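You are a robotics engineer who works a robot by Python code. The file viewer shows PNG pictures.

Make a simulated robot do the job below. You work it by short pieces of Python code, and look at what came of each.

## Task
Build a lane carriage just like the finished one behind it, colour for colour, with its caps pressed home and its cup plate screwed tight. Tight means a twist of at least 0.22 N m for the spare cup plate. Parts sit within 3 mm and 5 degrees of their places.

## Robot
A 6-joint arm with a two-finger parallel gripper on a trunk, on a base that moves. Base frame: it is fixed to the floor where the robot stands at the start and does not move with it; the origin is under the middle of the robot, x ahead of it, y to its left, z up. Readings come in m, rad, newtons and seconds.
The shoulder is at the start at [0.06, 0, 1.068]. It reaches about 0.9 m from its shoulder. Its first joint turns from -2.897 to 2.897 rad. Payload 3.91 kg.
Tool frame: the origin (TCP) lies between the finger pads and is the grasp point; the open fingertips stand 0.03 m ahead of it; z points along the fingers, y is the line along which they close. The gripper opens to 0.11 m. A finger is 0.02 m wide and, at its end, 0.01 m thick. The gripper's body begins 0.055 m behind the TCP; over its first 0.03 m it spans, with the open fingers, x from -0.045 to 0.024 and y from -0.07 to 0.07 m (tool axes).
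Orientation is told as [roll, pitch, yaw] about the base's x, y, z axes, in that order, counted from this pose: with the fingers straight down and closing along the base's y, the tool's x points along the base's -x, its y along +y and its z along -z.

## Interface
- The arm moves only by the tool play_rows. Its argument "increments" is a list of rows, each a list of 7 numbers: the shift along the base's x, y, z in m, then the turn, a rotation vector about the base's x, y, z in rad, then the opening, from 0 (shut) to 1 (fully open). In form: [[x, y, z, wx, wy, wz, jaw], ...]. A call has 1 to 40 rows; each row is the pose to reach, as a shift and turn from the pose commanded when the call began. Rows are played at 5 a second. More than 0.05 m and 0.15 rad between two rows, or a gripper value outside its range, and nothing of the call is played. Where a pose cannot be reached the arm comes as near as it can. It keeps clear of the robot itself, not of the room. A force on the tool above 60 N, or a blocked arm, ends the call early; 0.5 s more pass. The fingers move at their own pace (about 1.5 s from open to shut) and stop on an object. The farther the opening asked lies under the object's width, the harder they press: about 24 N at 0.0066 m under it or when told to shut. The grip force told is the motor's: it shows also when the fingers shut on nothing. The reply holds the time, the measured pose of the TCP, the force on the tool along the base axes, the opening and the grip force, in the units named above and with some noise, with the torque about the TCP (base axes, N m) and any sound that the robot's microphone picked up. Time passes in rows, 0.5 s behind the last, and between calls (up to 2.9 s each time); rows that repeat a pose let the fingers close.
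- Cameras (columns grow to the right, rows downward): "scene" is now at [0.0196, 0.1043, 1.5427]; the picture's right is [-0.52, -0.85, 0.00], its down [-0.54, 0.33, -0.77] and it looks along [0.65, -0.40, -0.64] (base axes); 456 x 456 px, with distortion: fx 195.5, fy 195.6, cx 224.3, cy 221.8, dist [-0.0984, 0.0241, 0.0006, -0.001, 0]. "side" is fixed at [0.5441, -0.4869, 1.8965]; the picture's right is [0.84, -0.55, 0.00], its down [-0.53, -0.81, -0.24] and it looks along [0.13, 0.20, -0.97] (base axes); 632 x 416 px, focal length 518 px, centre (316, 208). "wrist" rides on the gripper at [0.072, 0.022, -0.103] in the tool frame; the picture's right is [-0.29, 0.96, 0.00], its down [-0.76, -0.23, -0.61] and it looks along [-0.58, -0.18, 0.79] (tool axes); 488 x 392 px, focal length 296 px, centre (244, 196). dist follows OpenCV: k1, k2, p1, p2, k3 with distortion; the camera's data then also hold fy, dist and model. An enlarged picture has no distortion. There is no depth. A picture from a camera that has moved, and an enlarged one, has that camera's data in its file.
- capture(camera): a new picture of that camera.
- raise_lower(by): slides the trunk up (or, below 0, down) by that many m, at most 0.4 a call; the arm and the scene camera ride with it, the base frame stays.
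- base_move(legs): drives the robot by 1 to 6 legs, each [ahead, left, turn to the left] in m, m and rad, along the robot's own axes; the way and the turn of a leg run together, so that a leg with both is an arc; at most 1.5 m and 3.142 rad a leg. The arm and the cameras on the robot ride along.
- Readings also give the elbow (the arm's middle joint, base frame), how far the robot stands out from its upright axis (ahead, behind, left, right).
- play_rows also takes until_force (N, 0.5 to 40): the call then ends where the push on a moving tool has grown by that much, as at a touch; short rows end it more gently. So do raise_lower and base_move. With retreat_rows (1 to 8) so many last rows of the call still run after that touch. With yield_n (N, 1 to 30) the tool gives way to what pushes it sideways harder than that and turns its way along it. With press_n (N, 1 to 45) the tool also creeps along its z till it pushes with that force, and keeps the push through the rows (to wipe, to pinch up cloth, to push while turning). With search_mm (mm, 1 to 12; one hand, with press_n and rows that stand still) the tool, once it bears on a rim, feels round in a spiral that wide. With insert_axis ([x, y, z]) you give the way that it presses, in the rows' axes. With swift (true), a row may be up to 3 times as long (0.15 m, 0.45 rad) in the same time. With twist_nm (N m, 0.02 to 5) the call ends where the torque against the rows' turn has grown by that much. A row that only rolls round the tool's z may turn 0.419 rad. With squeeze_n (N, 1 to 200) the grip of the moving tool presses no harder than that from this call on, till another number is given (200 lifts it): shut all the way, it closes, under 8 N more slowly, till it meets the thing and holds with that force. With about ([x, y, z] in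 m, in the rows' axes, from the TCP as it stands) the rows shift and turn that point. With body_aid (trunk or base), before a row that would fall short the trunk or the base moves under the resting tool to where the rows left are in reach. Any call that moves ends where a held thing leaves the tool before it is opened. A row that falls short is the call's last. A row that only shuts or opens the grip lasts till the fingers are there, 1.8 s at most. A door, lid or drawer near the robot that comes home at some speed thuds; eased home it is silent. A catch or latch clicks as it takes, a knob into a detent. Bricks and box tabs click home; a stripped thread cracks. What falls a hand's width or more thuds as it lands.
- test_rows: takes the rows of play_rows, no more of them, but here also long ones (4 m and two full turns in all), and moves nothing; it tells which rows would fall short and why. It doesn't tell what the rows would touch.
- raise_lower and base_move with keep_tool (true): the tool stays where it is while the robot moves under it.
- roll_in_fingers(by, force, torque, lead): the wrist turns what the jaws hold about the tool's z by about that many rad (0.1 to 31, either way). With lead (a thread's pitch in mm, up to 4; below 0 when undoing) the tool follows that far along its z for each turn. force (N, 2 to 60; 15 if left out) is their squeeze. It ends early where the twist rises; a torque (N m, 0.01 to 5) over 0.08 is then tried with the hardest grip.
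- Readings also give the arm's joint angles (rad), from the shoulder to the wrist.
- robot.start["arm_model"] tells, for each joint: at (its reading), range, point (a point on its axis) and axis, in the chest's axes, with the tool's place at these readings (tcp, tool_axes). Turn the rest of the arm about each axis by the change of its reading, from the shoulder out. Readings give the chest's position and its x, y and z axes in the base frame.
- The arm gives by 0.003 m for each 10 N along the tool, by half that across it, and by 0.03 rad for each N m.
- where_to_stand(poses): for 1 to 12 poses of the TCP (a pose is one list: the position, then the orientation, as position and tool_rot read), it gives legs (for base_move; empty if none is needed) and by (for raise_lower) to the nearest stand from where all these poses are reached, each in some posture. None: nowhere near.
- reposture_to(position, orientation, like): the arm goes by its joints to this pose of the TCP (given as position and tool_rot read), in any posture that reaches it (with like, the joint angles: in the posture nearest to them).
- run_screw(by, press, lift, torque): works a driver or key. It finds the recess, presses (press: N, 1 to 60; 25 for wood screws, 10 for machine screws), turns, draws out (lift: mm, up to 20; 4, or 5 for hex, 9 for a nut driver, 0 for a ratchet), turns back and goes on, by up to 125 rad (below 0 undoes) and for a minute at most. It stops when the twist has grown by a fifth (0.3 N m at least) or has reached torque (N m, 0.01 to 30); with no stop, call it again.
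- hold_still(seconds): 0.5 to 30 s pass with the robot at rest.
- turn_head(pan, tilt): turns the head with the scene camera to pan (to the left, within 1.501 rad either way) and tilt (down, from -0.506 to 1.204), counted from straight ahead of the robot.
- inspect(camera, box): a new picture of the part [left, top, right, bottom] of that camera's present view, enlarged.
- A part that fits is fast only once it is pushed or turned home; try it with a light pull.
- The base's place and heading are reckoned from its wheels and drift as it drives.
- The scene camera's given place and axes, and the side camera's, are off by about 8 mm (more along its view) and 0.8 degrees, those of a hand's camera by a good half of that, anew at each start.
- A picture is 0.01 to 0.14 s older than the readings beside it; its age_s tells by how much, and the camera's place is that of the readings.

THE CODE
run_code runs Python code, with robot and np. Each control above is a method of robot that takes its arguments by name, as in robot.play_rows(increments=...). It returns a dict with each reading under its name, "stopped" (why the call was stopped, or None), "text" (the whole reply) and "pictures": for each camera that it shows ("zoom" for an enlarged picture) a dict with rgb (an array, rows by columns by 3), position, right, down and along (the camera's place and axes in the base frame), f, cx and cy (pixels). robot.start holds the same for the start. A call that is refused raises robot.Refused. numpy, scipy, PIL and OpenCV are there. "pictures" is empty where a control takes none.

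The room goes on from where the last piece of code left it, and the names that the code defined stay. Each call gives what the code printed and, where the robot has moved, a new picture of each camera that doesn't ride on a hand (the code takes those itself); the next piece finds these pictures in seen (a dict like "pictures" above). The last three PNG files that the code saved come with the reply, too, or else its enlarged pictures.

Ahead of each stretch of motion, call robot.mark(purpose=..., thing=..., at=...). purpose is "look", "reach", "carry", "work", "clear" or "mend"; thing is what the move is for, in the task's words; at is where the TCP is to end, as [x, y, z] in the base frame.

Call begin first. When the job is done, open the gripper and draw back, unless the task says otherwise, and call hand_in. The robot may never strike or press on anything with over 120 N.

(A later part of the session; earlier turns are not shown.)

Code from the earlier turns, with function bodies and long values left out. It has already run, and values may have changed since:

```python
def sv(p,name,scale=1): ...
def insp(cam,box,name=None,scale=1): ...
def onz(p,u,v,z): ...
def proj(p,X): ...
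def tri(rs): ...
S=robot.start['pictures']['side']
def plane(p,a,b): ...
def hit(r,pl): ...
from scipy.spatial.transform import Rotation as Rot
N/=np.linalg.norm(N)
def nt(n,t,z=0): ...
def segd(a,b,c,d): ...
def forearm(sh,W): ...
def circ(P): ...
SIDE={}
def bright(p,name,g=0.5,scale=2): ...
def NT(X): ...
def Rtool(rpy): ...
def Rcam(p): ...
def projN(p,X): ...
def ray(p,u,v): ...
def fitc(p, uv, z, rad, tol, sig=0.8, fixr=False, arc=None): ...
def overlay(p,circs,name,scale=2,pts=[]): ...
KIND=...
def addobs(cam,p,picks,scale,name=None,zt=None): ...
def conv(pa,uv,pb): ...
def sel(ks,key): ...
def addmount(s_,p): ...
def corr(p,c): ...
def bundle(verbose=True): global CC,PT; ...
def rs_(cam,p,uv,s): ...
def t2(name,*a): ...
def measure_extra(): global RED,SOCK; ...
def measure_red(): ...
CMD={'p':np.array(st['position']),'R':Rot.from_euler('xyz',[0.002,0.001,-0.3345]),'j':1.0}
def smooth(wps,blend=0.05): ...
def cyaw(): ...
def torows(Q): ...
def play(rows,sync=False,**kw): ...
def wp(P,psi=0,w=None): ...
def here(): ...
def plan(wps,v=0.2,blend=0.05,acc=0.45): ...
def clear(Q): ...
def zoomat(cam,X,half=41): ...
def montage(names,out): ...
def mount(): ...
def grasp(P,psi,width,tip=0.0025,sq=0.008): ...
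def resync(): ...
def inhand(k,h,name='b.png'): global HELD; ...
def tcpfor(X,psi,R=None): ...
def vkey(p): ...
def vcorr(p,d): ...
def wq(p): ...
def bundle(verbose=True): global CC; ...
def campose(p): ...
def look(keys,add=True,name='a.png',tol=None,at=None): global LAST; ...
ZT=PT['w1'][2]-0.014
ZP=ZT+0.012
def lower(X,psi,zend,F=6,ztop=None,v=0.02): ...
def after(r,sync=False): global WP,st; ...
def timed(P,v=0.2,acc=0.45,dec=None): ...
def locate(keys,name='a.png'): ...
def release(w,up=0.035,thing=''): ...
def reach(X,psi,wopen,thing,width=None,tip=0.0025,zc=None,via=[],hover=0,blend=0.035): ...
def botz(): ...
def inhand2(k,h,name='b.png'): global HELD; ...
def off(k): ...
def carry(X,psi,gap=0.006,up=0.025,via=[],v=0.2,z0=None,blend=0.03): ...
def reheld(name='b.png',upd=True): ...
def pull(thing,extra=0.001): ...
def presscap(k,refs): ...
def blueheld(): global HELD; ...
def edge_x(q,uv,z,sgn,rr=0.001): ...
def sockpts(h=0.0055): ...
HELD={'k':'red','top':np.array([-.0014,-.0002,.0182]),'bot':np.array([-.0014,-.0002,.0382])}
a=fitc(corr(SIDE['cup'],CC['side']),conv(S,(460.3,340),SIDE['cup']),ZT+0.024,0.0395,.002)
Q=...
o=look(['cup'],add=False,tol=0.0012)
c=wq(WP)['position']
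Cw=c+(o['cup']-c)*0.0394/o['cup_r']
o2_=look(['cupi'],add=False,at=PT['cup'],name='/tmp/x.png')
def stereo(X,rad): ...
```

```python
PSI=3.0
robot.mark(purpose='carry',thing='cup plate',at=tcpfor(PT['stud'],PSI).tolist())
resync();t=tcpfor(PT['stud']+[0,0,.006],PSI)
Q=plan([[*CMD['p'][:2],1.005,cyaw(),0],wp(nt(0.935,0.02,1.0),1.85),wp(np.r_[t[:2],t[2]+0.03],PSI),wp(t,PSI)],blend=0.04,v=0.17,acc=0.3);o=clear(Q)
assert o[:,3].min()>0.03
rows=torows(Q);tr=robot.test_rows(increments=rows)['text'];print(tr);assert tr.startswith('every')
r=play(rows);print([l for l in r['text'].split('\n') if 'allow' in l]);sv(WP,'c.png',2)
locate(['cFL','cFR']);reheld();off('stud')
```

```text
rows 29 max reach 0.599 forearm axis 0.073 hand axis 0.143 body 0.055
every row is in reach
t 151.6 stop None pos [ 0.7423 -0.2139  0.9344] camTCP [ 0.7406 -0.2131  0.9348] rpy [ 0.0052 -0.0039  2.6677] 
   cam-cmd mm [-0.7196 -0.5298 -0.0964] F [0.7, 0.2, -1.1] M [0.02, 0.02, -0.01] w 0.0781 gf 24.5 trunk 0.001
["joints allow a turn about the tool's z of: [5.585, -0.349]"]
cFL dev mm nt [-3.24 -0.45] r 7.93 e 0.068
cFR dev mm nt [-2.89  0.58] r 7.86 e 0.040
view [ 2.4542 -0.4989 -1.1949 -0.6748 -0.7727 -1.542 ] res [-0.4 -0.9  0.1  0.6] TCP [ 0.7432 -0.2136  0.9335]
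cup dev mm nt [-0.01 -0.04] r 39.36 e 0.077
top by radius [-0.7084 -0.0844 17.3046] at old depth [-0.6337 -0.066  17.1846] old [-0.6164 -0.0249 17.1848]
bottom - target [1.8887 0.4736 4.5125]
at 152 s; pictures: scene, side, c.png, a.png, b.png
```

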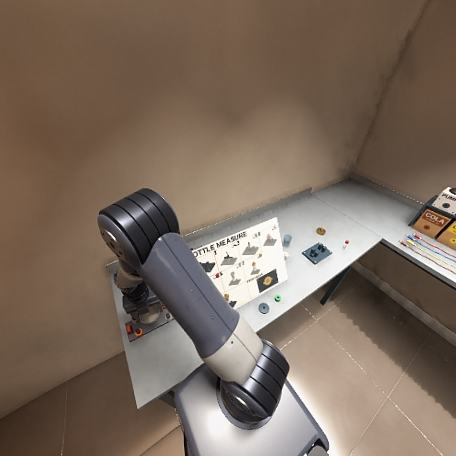

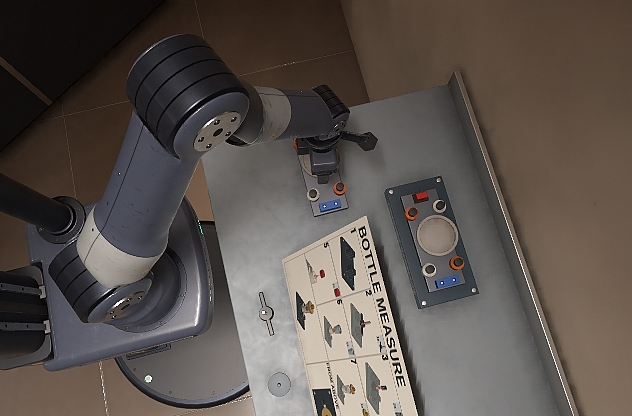

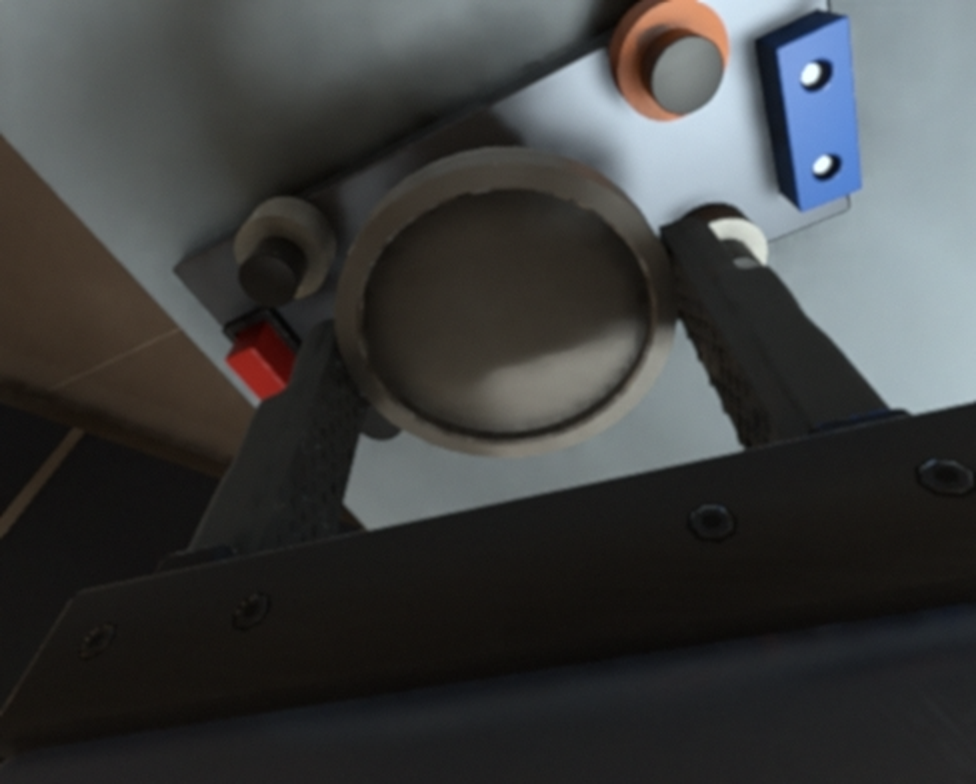

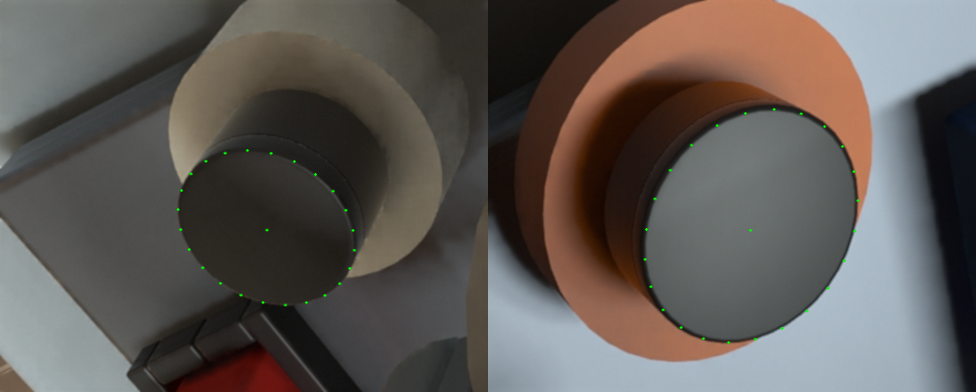

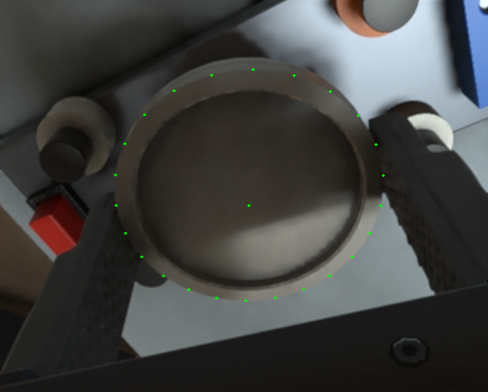

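```python
for k in ['NL','FL','NR','FR']: PT['c'+k]=PT['a'+k]+[0,0,.0033]
SIGV=np.array([.002]*3+[.002]*3)
locate(['cFL','cFR','pN','pF']);off('stud')
P,R=campose(WP);X=P+R@HELD['top'];p=zoomat('w',X,110);q=wq(p)
cs=[]
for rad,tol in [(.0394,.0008),(.039,.0006),(.0343,.0008)]:
    u,r_,e,C=fitc(q,projN(q,X),X[2],rad,tol,sig=1.0);print(r_,e,NT(C-PT['stud'])*1e3);cs.append((C,r_))
q2=dict(q);q2['rgb']=255*(np.asarray(q['rgb'])/255.)**.6
overlay(q2,[cs[0],cs[2]],'c.png',2.6)
```

```text
cFL dev mm nt [0.03 0.21] r 7.84 e 0.073
cFR dev mm nt [ 0.17 -0.08] r 7.77 e 0.039
pN dev mm nt [ 0.48 -0.14] r 2.01 e 0.033
pF dev mm nt [ 0.4  -0.21] r 2.02 e 0.029
view [ 2.5947 -0.5002 -0.7962 -0.87    0.6869 -2.845 ] res [-0.  -0.4 -0.3 -0.6 -0.2  0.5  0.4  0.4] TCP [ 0.7432 -0.2135  0.934 ]
bottom - target [1.8744 0.4328 4.982 ]
0.039411637467918474 6.474141516791404e-05 [ 1.9173  0.4805 28.9819]
0.03940860817468541 5.7675204590275364e-05 [ 1.9196  0.4751 28.9819]
0.034453453759784446 5.130920955862678e-05 [ 1.6446  0.4823 28.9819]
at 152 s; pictures: a.png, c.png
```

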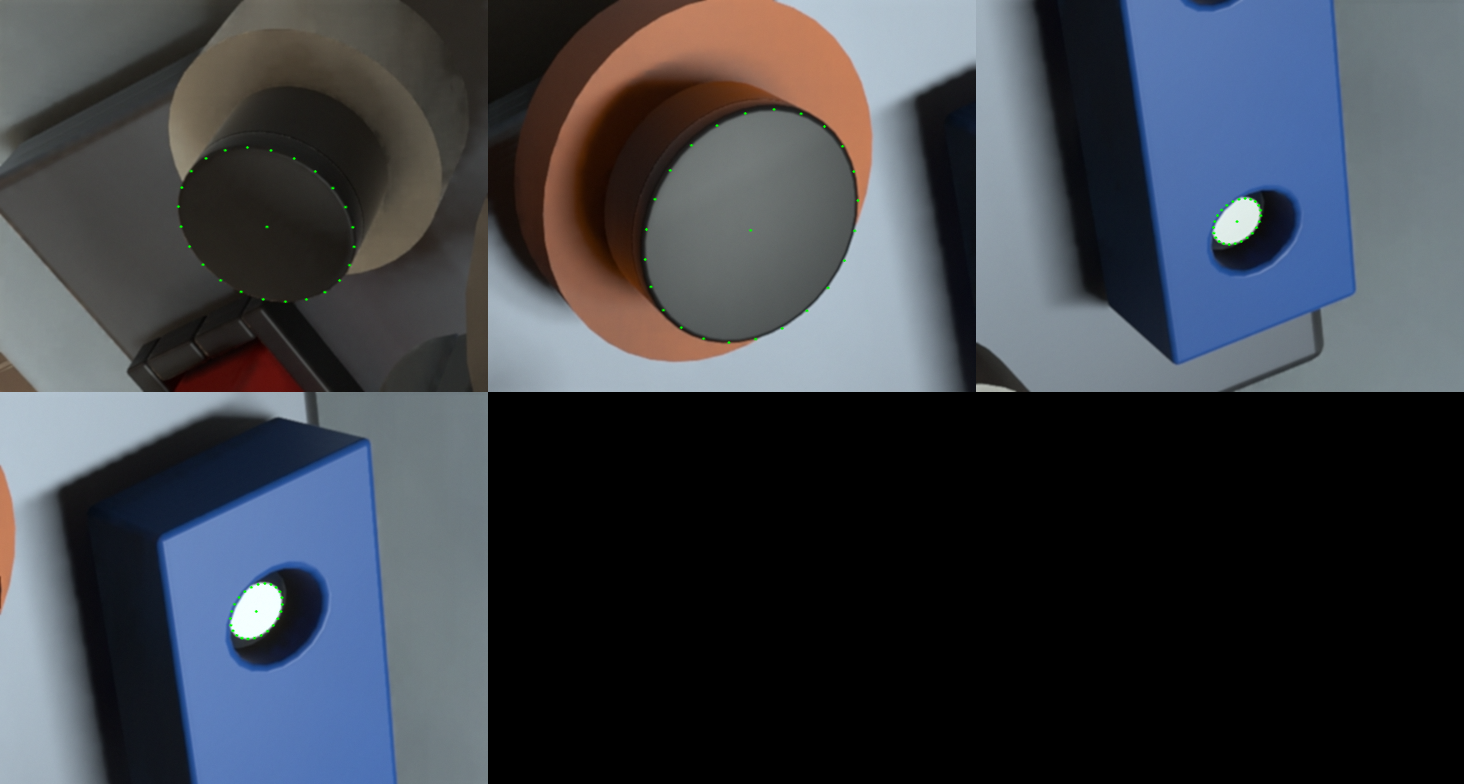

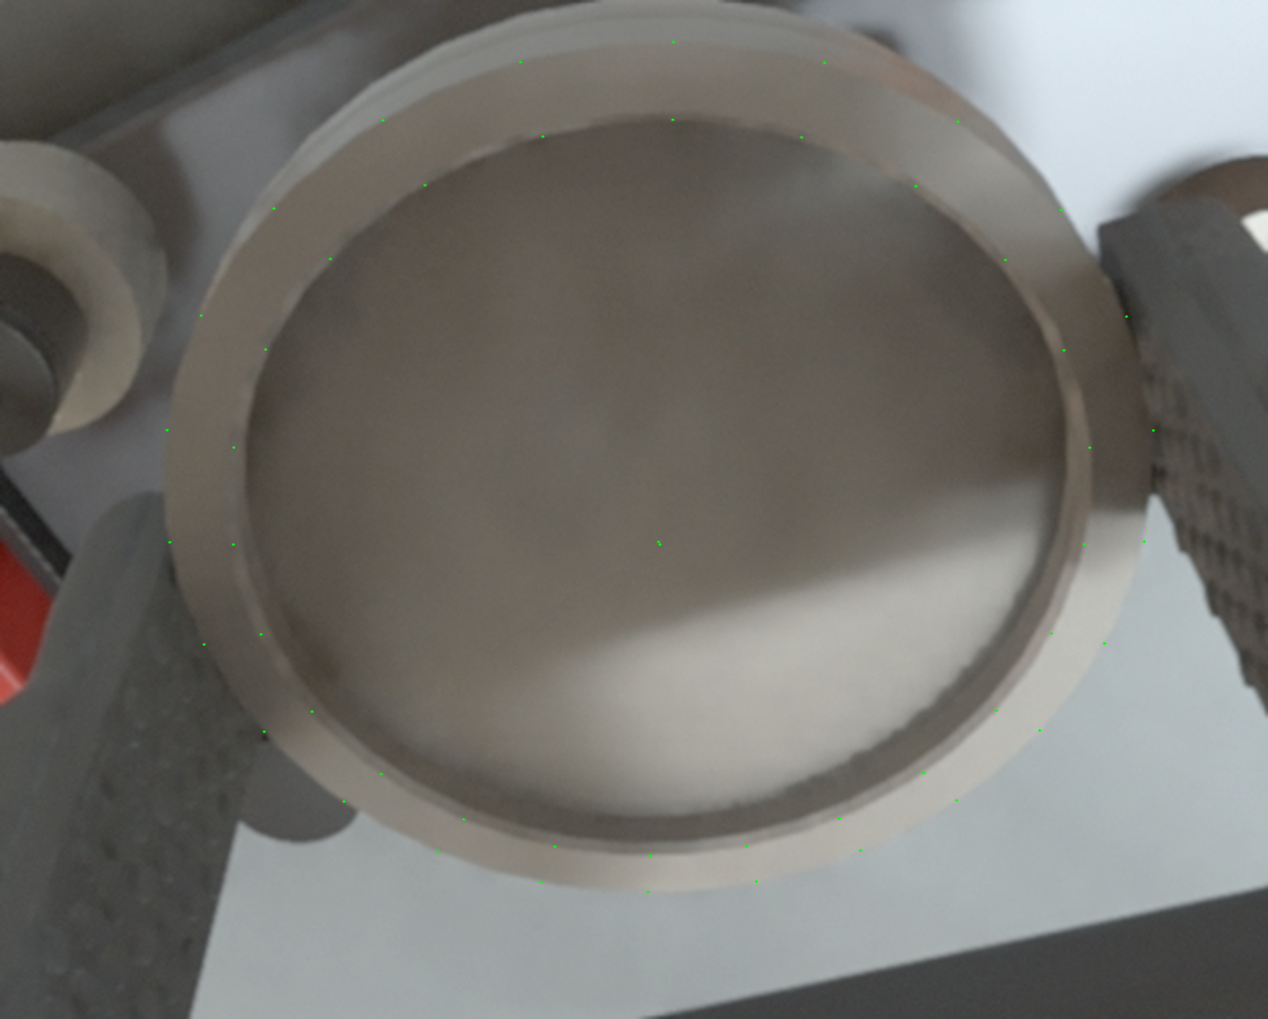

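```python
ZS=ZP+0.018
r=lower(PT['stud'],PSI,ZS,F=4,v=0.008,ztop=PT['stud'][2]-0.001)
locate(['cFL','cFR','pN']);reheld();off('stud');sv(WP,'c.png',1.5)
```

```text
t 154.1 stop stopped in row 10: the force on the tool changed by as much as was ask pos [ 0.7399 -0.2133  0.9239] camTCP [ 0.74   -0.2116  0.9224] rpy [ 0.0038 -0.002   2.6691] 
   cam-cmd mm [-1.574   0.8781  3.3573] F [0.1, -0.3, -1.2] M [0.06, -0.02, 0.02] w 0.0781 gf 24.4 trunk 0.002
    ["stopped in row 10: the force on the tool changed by as much as was asked; the commanded pose now lies on the row's line, as far along as the tool got"]
bottom at [ -1.6732  -0.405  881.058 ]
cFL dev mm nt [-1.88 -0.32] r 7.83 e 0.074
cFR dev mm nt [-1.3  -0.66] r 7.77 e 0.040
pN dev mm nt [-0.82 -0.6 ] r 2.02 e 0.022
view [ 1.4114 -1.0128  0.4531 -1.0603  1.3589 -4.4239] res [-0.1 -0.6  0.1 -0.5 -0.   1.1] TCP [ 0.7415 -0.2125  0.9228]
cup dev mm nt [ 0.07 -0.04] r 39.32 e 0.080
top by radius [-0.7943 -0.1751 17.5404] at old depth [-0.6473 -0.1388 17.3041] old [-0.7084 -0.0844 17.3046]
bottom - target [-0.0759 -0.1054 -6.388 ]
at 154 s; pictures: scene, side, a.png, b.png, c.png
```

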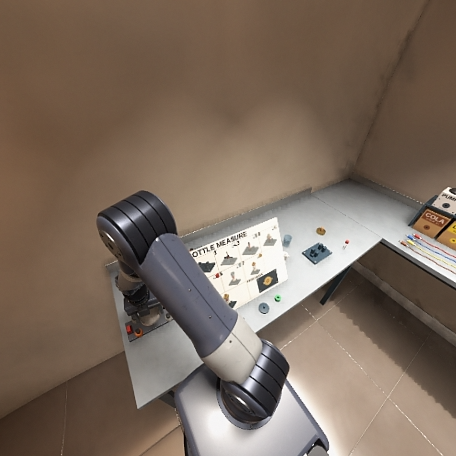

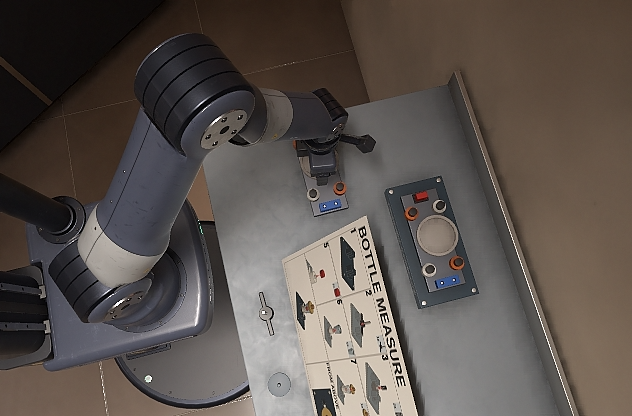

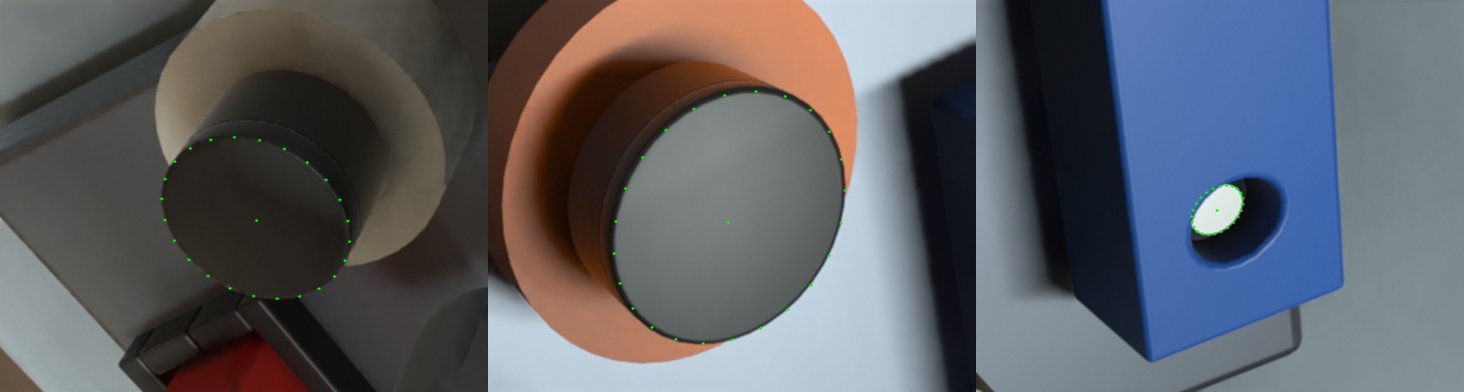

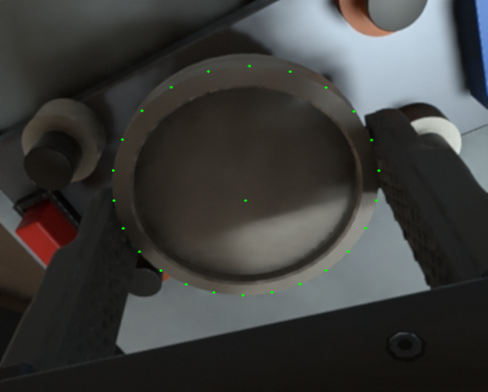

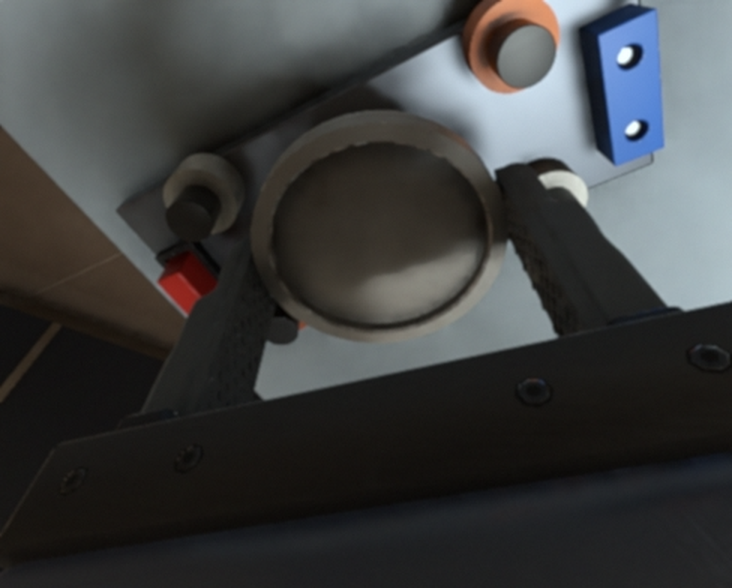

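```python
def ramp(total,step):
    n=int(np.ceil(total/step))+2;w=np.ones(n);w[[0,-1]]=.35;w[[1,-2]]=.7;return np.cumsum(w)/w.sum()*total
rows=[[0,0,0,0,0,float(-a),0] for a in ramp(5.4,0.2)]
tr=robot.test_rows(increments=rows)['text'];print(tr);assert tr.startswith('every')
robot.mark(purpose='work',thing='cup plate',at=tcpfor(np.r_[PT['stud'][:2],ZS],0).tolist())
r=play(rows,press_n=4,twist_nm=0.2);print(r['text']);sv(WP,'c.png',1.5)
```

```text
every row is in reach
t 160.2 stop None pos [ 0.7397 -0.2121  0.9224] camTCP [ 0.7383 -0.2107  0.9238] rpy [ 0.0016 -0.0022 -2.7324] 
   cam-cmd mm [-1.6879  0.9454  1.4614] F [-0.5, 1.0, 1.7] M [0.01, -0.06, 0.03] w 0.0781 gf 24.1 trunk 0.002
time_s: 160.2
position: [0.7397, -0.2121, 0.9224]
tool_rot: [0.001, -0.006, -2.733]
wrist_force: [-0.5, 1.0, 1.7]
moment: [0.01, -0.06, 0.03]
width: 0.0781
gripper_force: 24.1
joint angles: [-0.429, 0.812, 0.0, 1.723, -0.005, 0.611, 2.831]
elbow: [0.5764, -0.229, 1.417]
joints allow a turn about the tool's z of: [0.175, -5.76]
trunk travel left (down, up): [-0.588, 0.002]
robot x, y, heading: [0.274, -0.2323, -0.334]
stands out: [0.527, 0.296, 0.296, 0.296]
chest position: [0.2756, -0.2309, 1.1482]
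chest axes: [[0.9444, -0.3288, -0.0006], [0.3288, 0.9444, -0.0009], [0.0009, 0.0007, 1.0]]
head pan, tilt: [-0.552, 0.693]
at 160 s; pictures: scene, side, c.png
```

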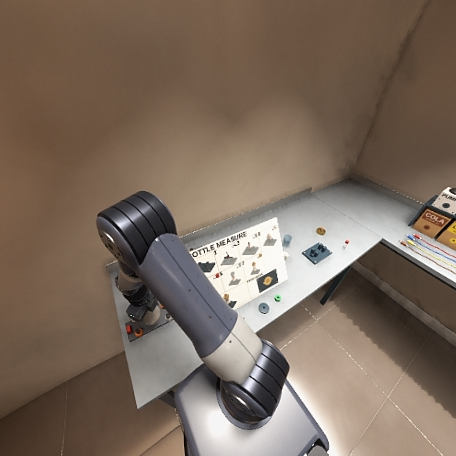

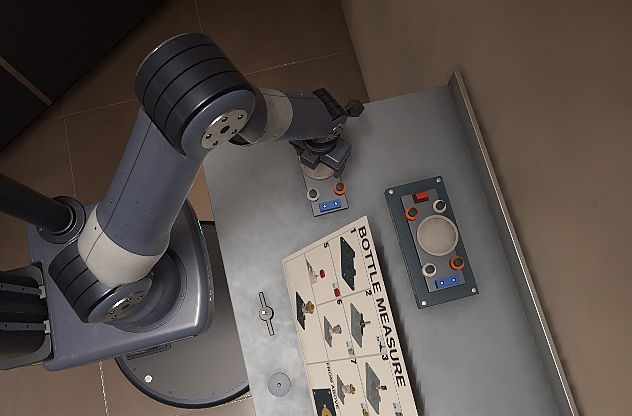

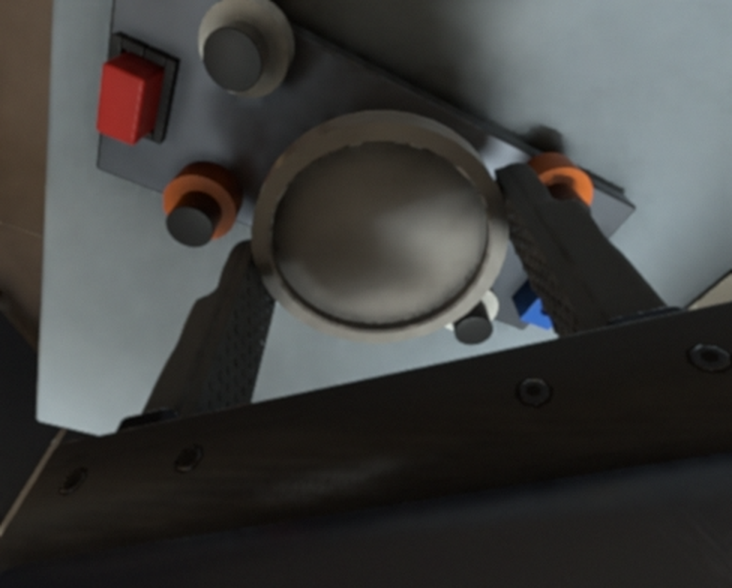

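```python
locate(['cFL','cNL','cNR']);reheld();off('stud')
def cupz():
    X=np.r_[PT['stud'][:2],campose(WP)[0][2]-HELD['top'][2]]
    for cam in ('side','sc1'):
        p=corr(zoomat(cam,X,52 if cam=='side' else 38),CC[cam]);overlay(p,[(X,.0394)],'/tmp/z_%s.png'%cam,1.6)
    montage(['/tmp/z_side.png','/tmp/z_sc1.png'],'c.png')
cupz()
```

```text
cFL dev mm nt [-4.17 -0.55] r 8.06 e 0.036
cNL dev mm nt [-5.23 -0.47] r 7.95 e 0.042
cNR dev mm nt [-4.75  1.19] r 7.94 e 0.036
view [ 3.2592 -1.1745 -2.0099 -1.8457 -0.2856 -1.5882] res [-0.1  0.3  0.1 -0.9  0.   0.5] TCP [ 0.7416 -0.2119  0.9218]
cup dev mm nt [-0.01  0.02] r 39.39 e 0.073
top by radius [-0.8241 -0.1697 17.5613] at old depth [-0.8112 -0.1665 17.5405] old [-0.7943 -0.1751 17.5404]
bottom - target [-0.1372  0.0292 -7.4341]
at 160 s; pictures: a.png, b.png
```

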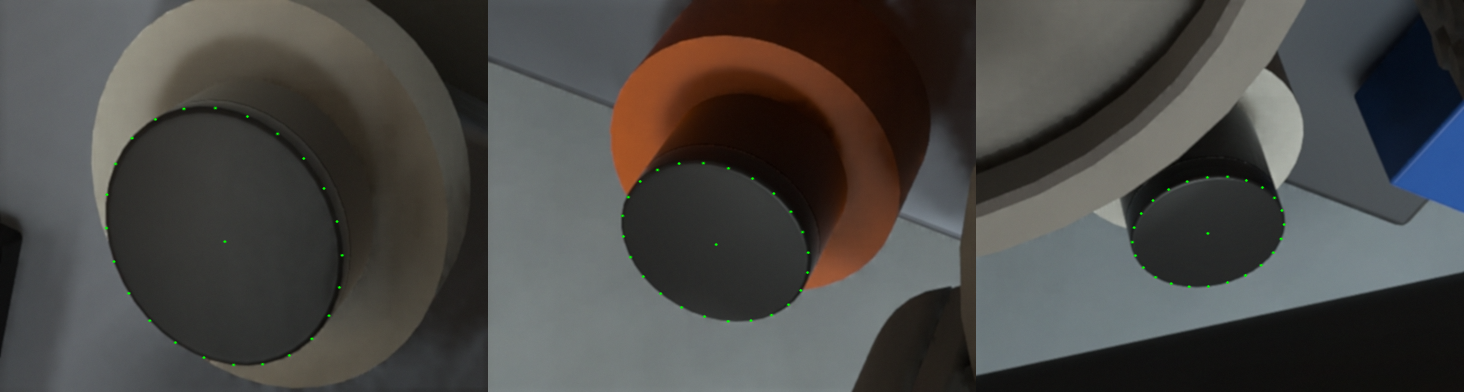

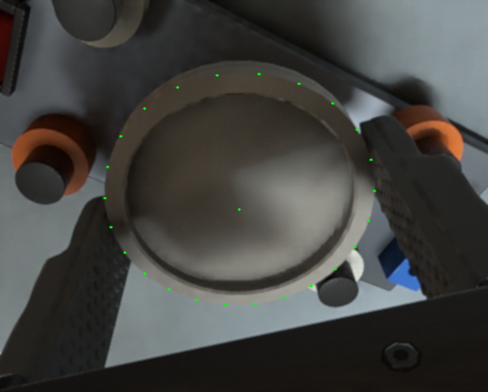

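```python
robot.mark(purpose='work',thing='cup plate',at=tcpfor(np.r_[PT['stud'][:2],ZS],0).tolist())
r=robot.roll_in_fingers(by=16,force=15,torque=0.32,lead=1.25);print(r['text']);after(r,sync=True);CMD['j']=r['width']/0.11;sv(WP,'c.png',1.5)
```

```text
time_s: 210.2
position: [0.7378, -0.2099, 0.9203]
tool_rot: [-0.006, 0.001, 0.159]
wrist_force: [-3.1, -2.1, 1.5]
mean force: [-0.71, -0.36, 1.0]
moment: [0.06, 0.11, 0.17]
width: 0.1093
gripper_force: 0.0
joint angles: [-0.438, 0.815, 0.0, 1.731, -0.01, 0.597, -0.049]
elbow: [0.5721, -0.2284, 1.418]
trunk travel left (down, up): [-0.588, 0.002]
robot x, y, heading: [0.2739, -0.2324, -0.334]
stands out: [0.488, 0.296, 0.296, 0.296]
chest position: [0.2752, -0.2313, 1.1482]
chest axes: [[0.9444, -0.3289, -0.0005], [0.3289, 0.9444, -0.0006], [0.0006, 0.0004, 1.0]]
head pan, tilt: [-0.552, 0.693]
heard: pop
fingers rolled: 16.005
strokes: 7
t 210.2 stop None pos [ 0.7378 -0.2099  0.9203] camTCP [ 0.7365 -0.2101  0.9202] rpy [-0.0057  0.0035  0.1599] 
   cam-cmd mm [-3.5022  1.4985 -2.1879] F [-3.1, -2.1, 1.5] M [0.06, 0.11, 0.17] w 0.1093 gf 0.0 trunk 0.002
    ['mean force: [-0.71, -0.36, 1.0]', 'heard: pop', 'fingers rolled: 16.005', 'strokes: 7']
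at 210 s; pictures: scene, side, c.png
```

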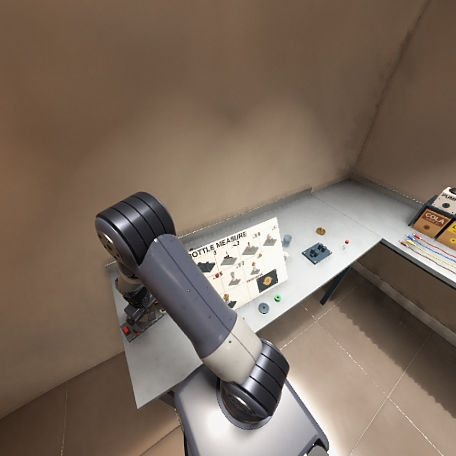

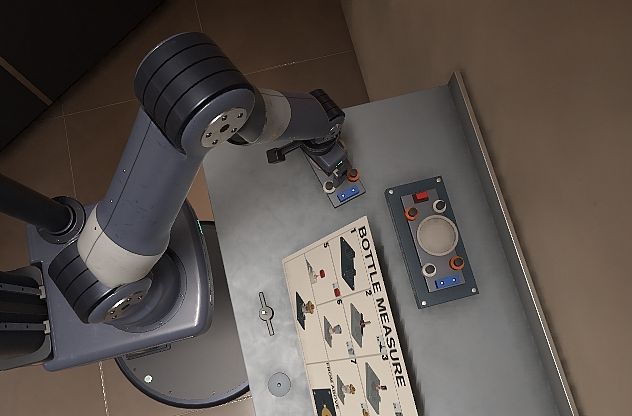

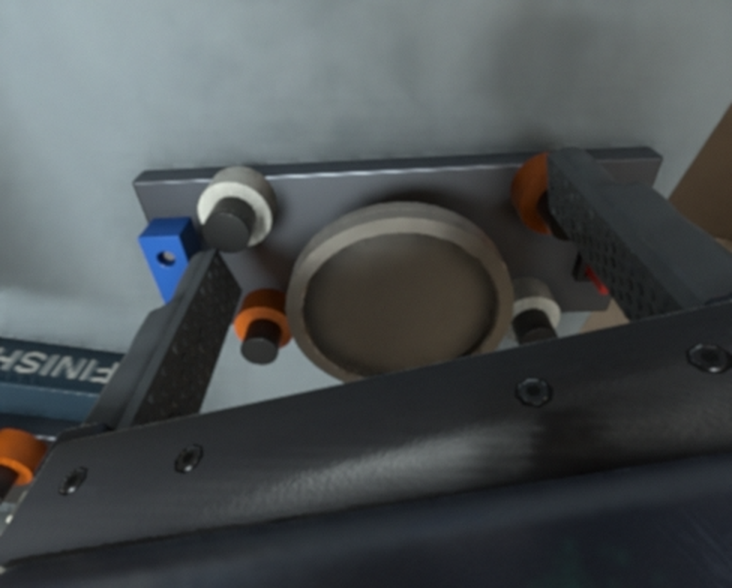

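```python
bright(insp('wrist',[320,70,460,240]),'a.png',0.6,2)
z=insp('side',[280,115,385,215],'b.png',2)
z2=insp('scene',[105,275,185,355]);bright(z2,'c.png',0.7,2.6)
```

```text
at 210 s; pictures: a.png, b.png, c.png
```

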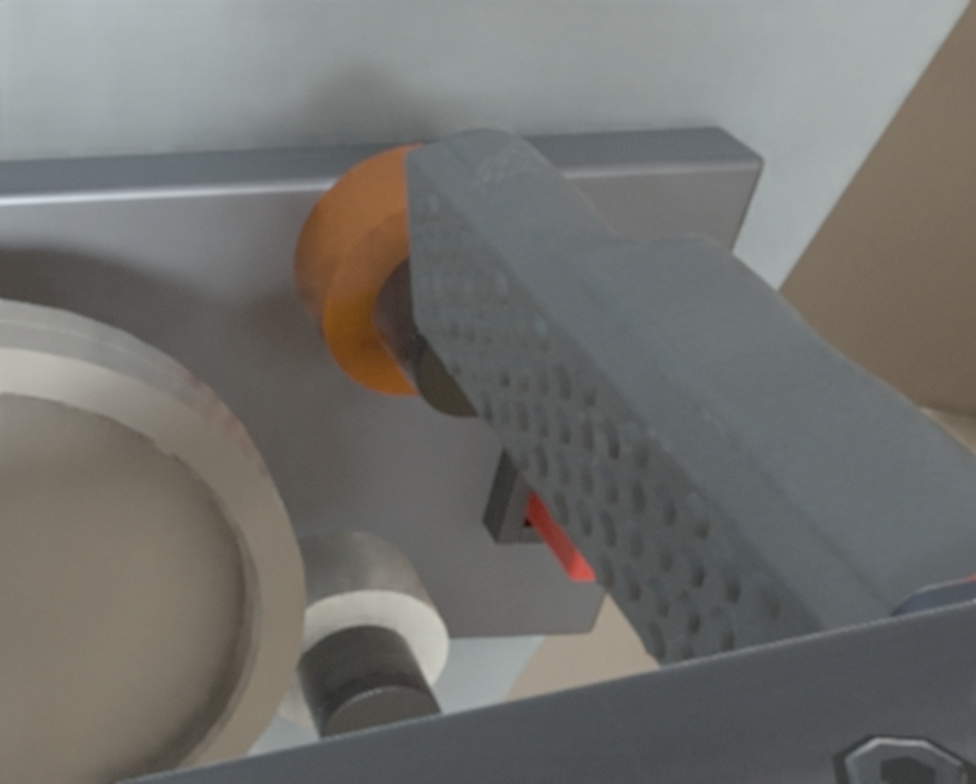

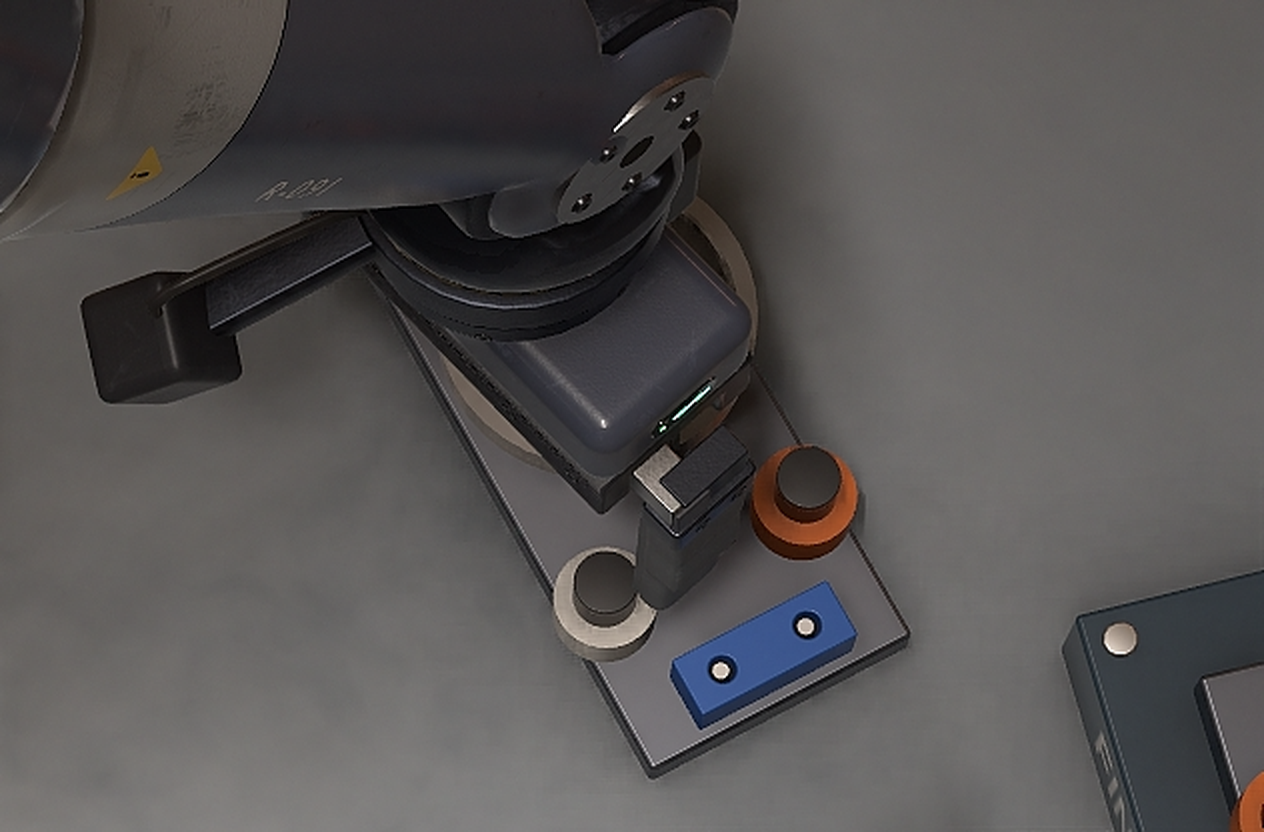

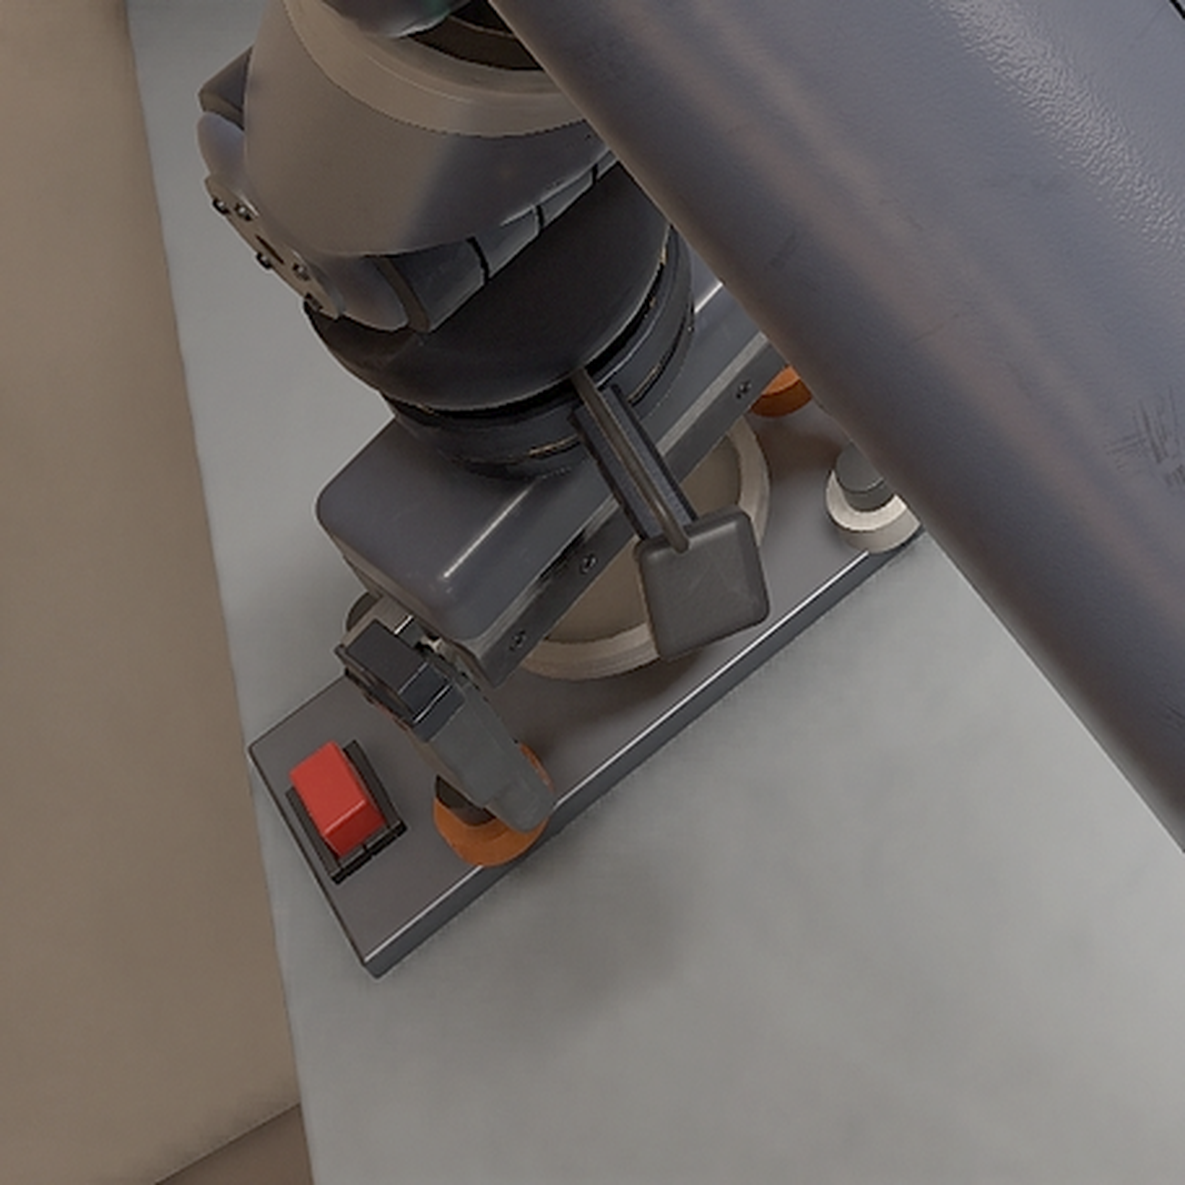

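```python
PT0={k:v.copy() for k,v in PT.items()}
q=corr(z,CC['side']);M={}
for k,uv in {'cNR':(605,580),'cFR':(808,477),'pN':(721,670),'pF':(806,626)}.items():
    u,r_,e,C=fitc(q,np.array(uv)/2,PT0[k][2],KIND[k][1],min(.0012,KIND[k][1]*.35));M[k]=C;print(k,NT(C),r_,e)
ONPL=['aFL','aFR','aNL','aNR','cFL','cFR','cNL','cNR','pN','pF','pins','stud','sock']
def setplate(M):
    global DTH
    A=np.array([PT0[k][:2] for k in M]);B=np.array([M[k][:2] for k in M]);a=A-A.mean(0);b=B-B.mean(0)
    DTH=np.arctan2((a[:,0]*b[:,1]-a[:,1]*b[:,0]).sum(),(a*b).sum());R2=Rot.from_euler('z',DTH).as_matrix()[:2,:2]
    for k in ONPL: PT[k]=np.r_[R2@(PT0[k][:2]-A.mean(0))+B.mean(0),PT0[k][2]]
    print('turn',np.degrees(DTH),'shift',NT(PT['stud']-PT0['stud'])*1e3,'res',[np.round((PT[k]-M[k])[:2]*1e3,2) for k in M])
setplate(M)
locate(['cNR','cFR','cFL'])
P,R=campose(WP)
for k in ['cNL','cFL','cNR','cFR','stud']: print(k,'in tool',R.T@(PT[k]-P)*1e3)
o=look(['cup'],add=False,at=np.r_[PT['stud'][:2],0.902],name='b.png',tol=.0012);c=wq(WP)['position'];print('cup by radius',c+(o['cup']-c)*0.0394/o['cup_r'])
```

```text
cNR [0.7771 0.0105 0.8869] 0.007777728688686268 6.36546441193037e-05
cFR [ 0.8326 -0.0027  0.8869] 0.007917789936277283 6.218102896447981e-05
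pN [0.8002 0.036  0.8727] 0.002057310537879527 2.839451490860463e-05
pF [0.8235 0.0304 0.8727] 0.002070554564994449 2.6887771702225303e-05
turn 13.64058092078496 shift [ 21.8038 -13.0339   0.    ] res [array([ 0.08, -0.09]), array([-0.1 , -0.06]), array([0.03, 0.1 ]), array([-0.02,  0.06])]
cNR dev mm nt [1.  0.3] r 7.92 e 0.040
cFR dev mm nt [ 1.37 -0.03] r 7.96 e 0.003
cFL dev mm nt [ 0.92 -0.88] r 8.09 e 0.109
view [-0.2227  0.1431 -1.1261  0.0461 -0.3485 -1.4824] res [ 0.7 -0.1 -0.7  0.1] TCP [ 0.7363 -0.2101  0.9191]
cNL in tool [-16.6277  61.9256  31.7453]
cFL in tool [-71.6507  47.6591  31.6522]
cNR in tool [ 12.4734 -50.2246  32.4785]
cFR in tool [-42.5681 -64.5198  32.3856]
stud in tool [-29.6182  -1.2608  31.3044]
cup dev mm nt [-2.84 -1.33] r 39.41 e 0.129
cup by radius [ 0.7634 -0.2047  0.902 ]
at 210 s; pictures: a.png, b.png
```

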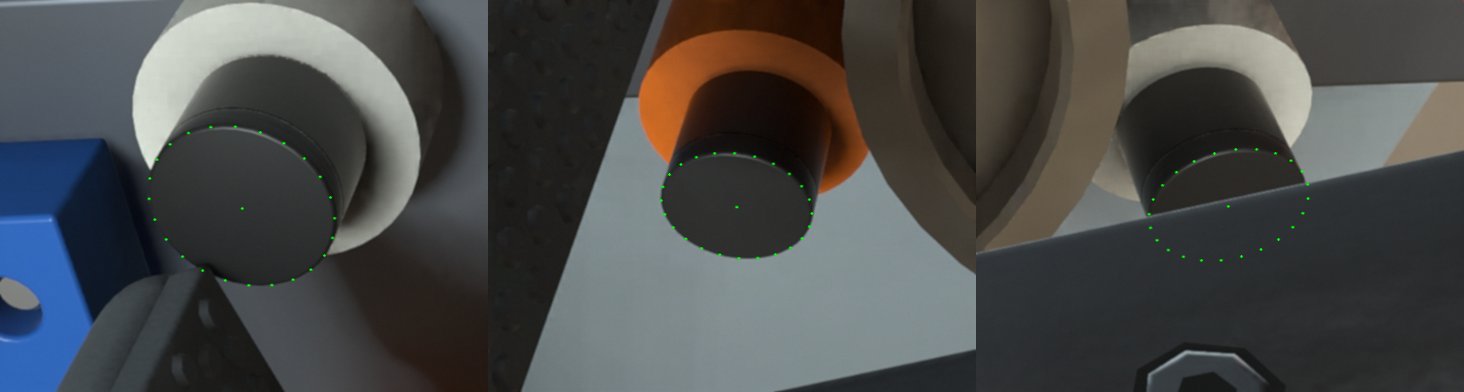

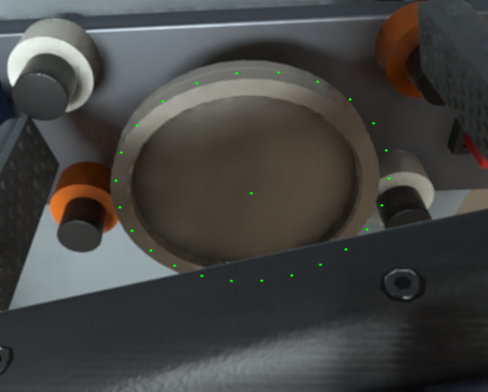

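```python
PRE=dict(w=WP,z=insp('wrist',[150,100,400,300]))
resync();t=np.r_[PT['stud'][:2],0.965]
robot.mark(purpose='mend',thing='cup plate',at=t.tolist())
back=campose(WP)[1]@np.array([.001,0,0])
Q=plan([[*(CMD['p']+back+[0,0,.036]),cyaw(),CMD['j']],wp(t,DTH,0.1)],v=0.07,blend=0.012,acc=0.15)
r=play(torows(Q));sv(WP,'c.png',2)
z=insp('side',[280,105,385,215],'a.png',2)
z2=insp('scene',[105,275,185,355]);bright(z2,'b.png',0.7,2.6)
```

```text
t 212.1 stop None pos [ 0.7679 -0.2066  0.9647] camTCP [ 0.7663 -0.2057  0.9649] rpy [-0.0047  0.0006 -0.0979] 
   cam-cmd mm [ 0.5809  1.1139 -0.14  ] F [-0.1, 0.1, 0.5] M [0.02, -0.01, -0.01] w 0.0998 gf 0.1 trunk 0.002
at 212 s; pictures: scene, side, c.png, a.png, b.png
```

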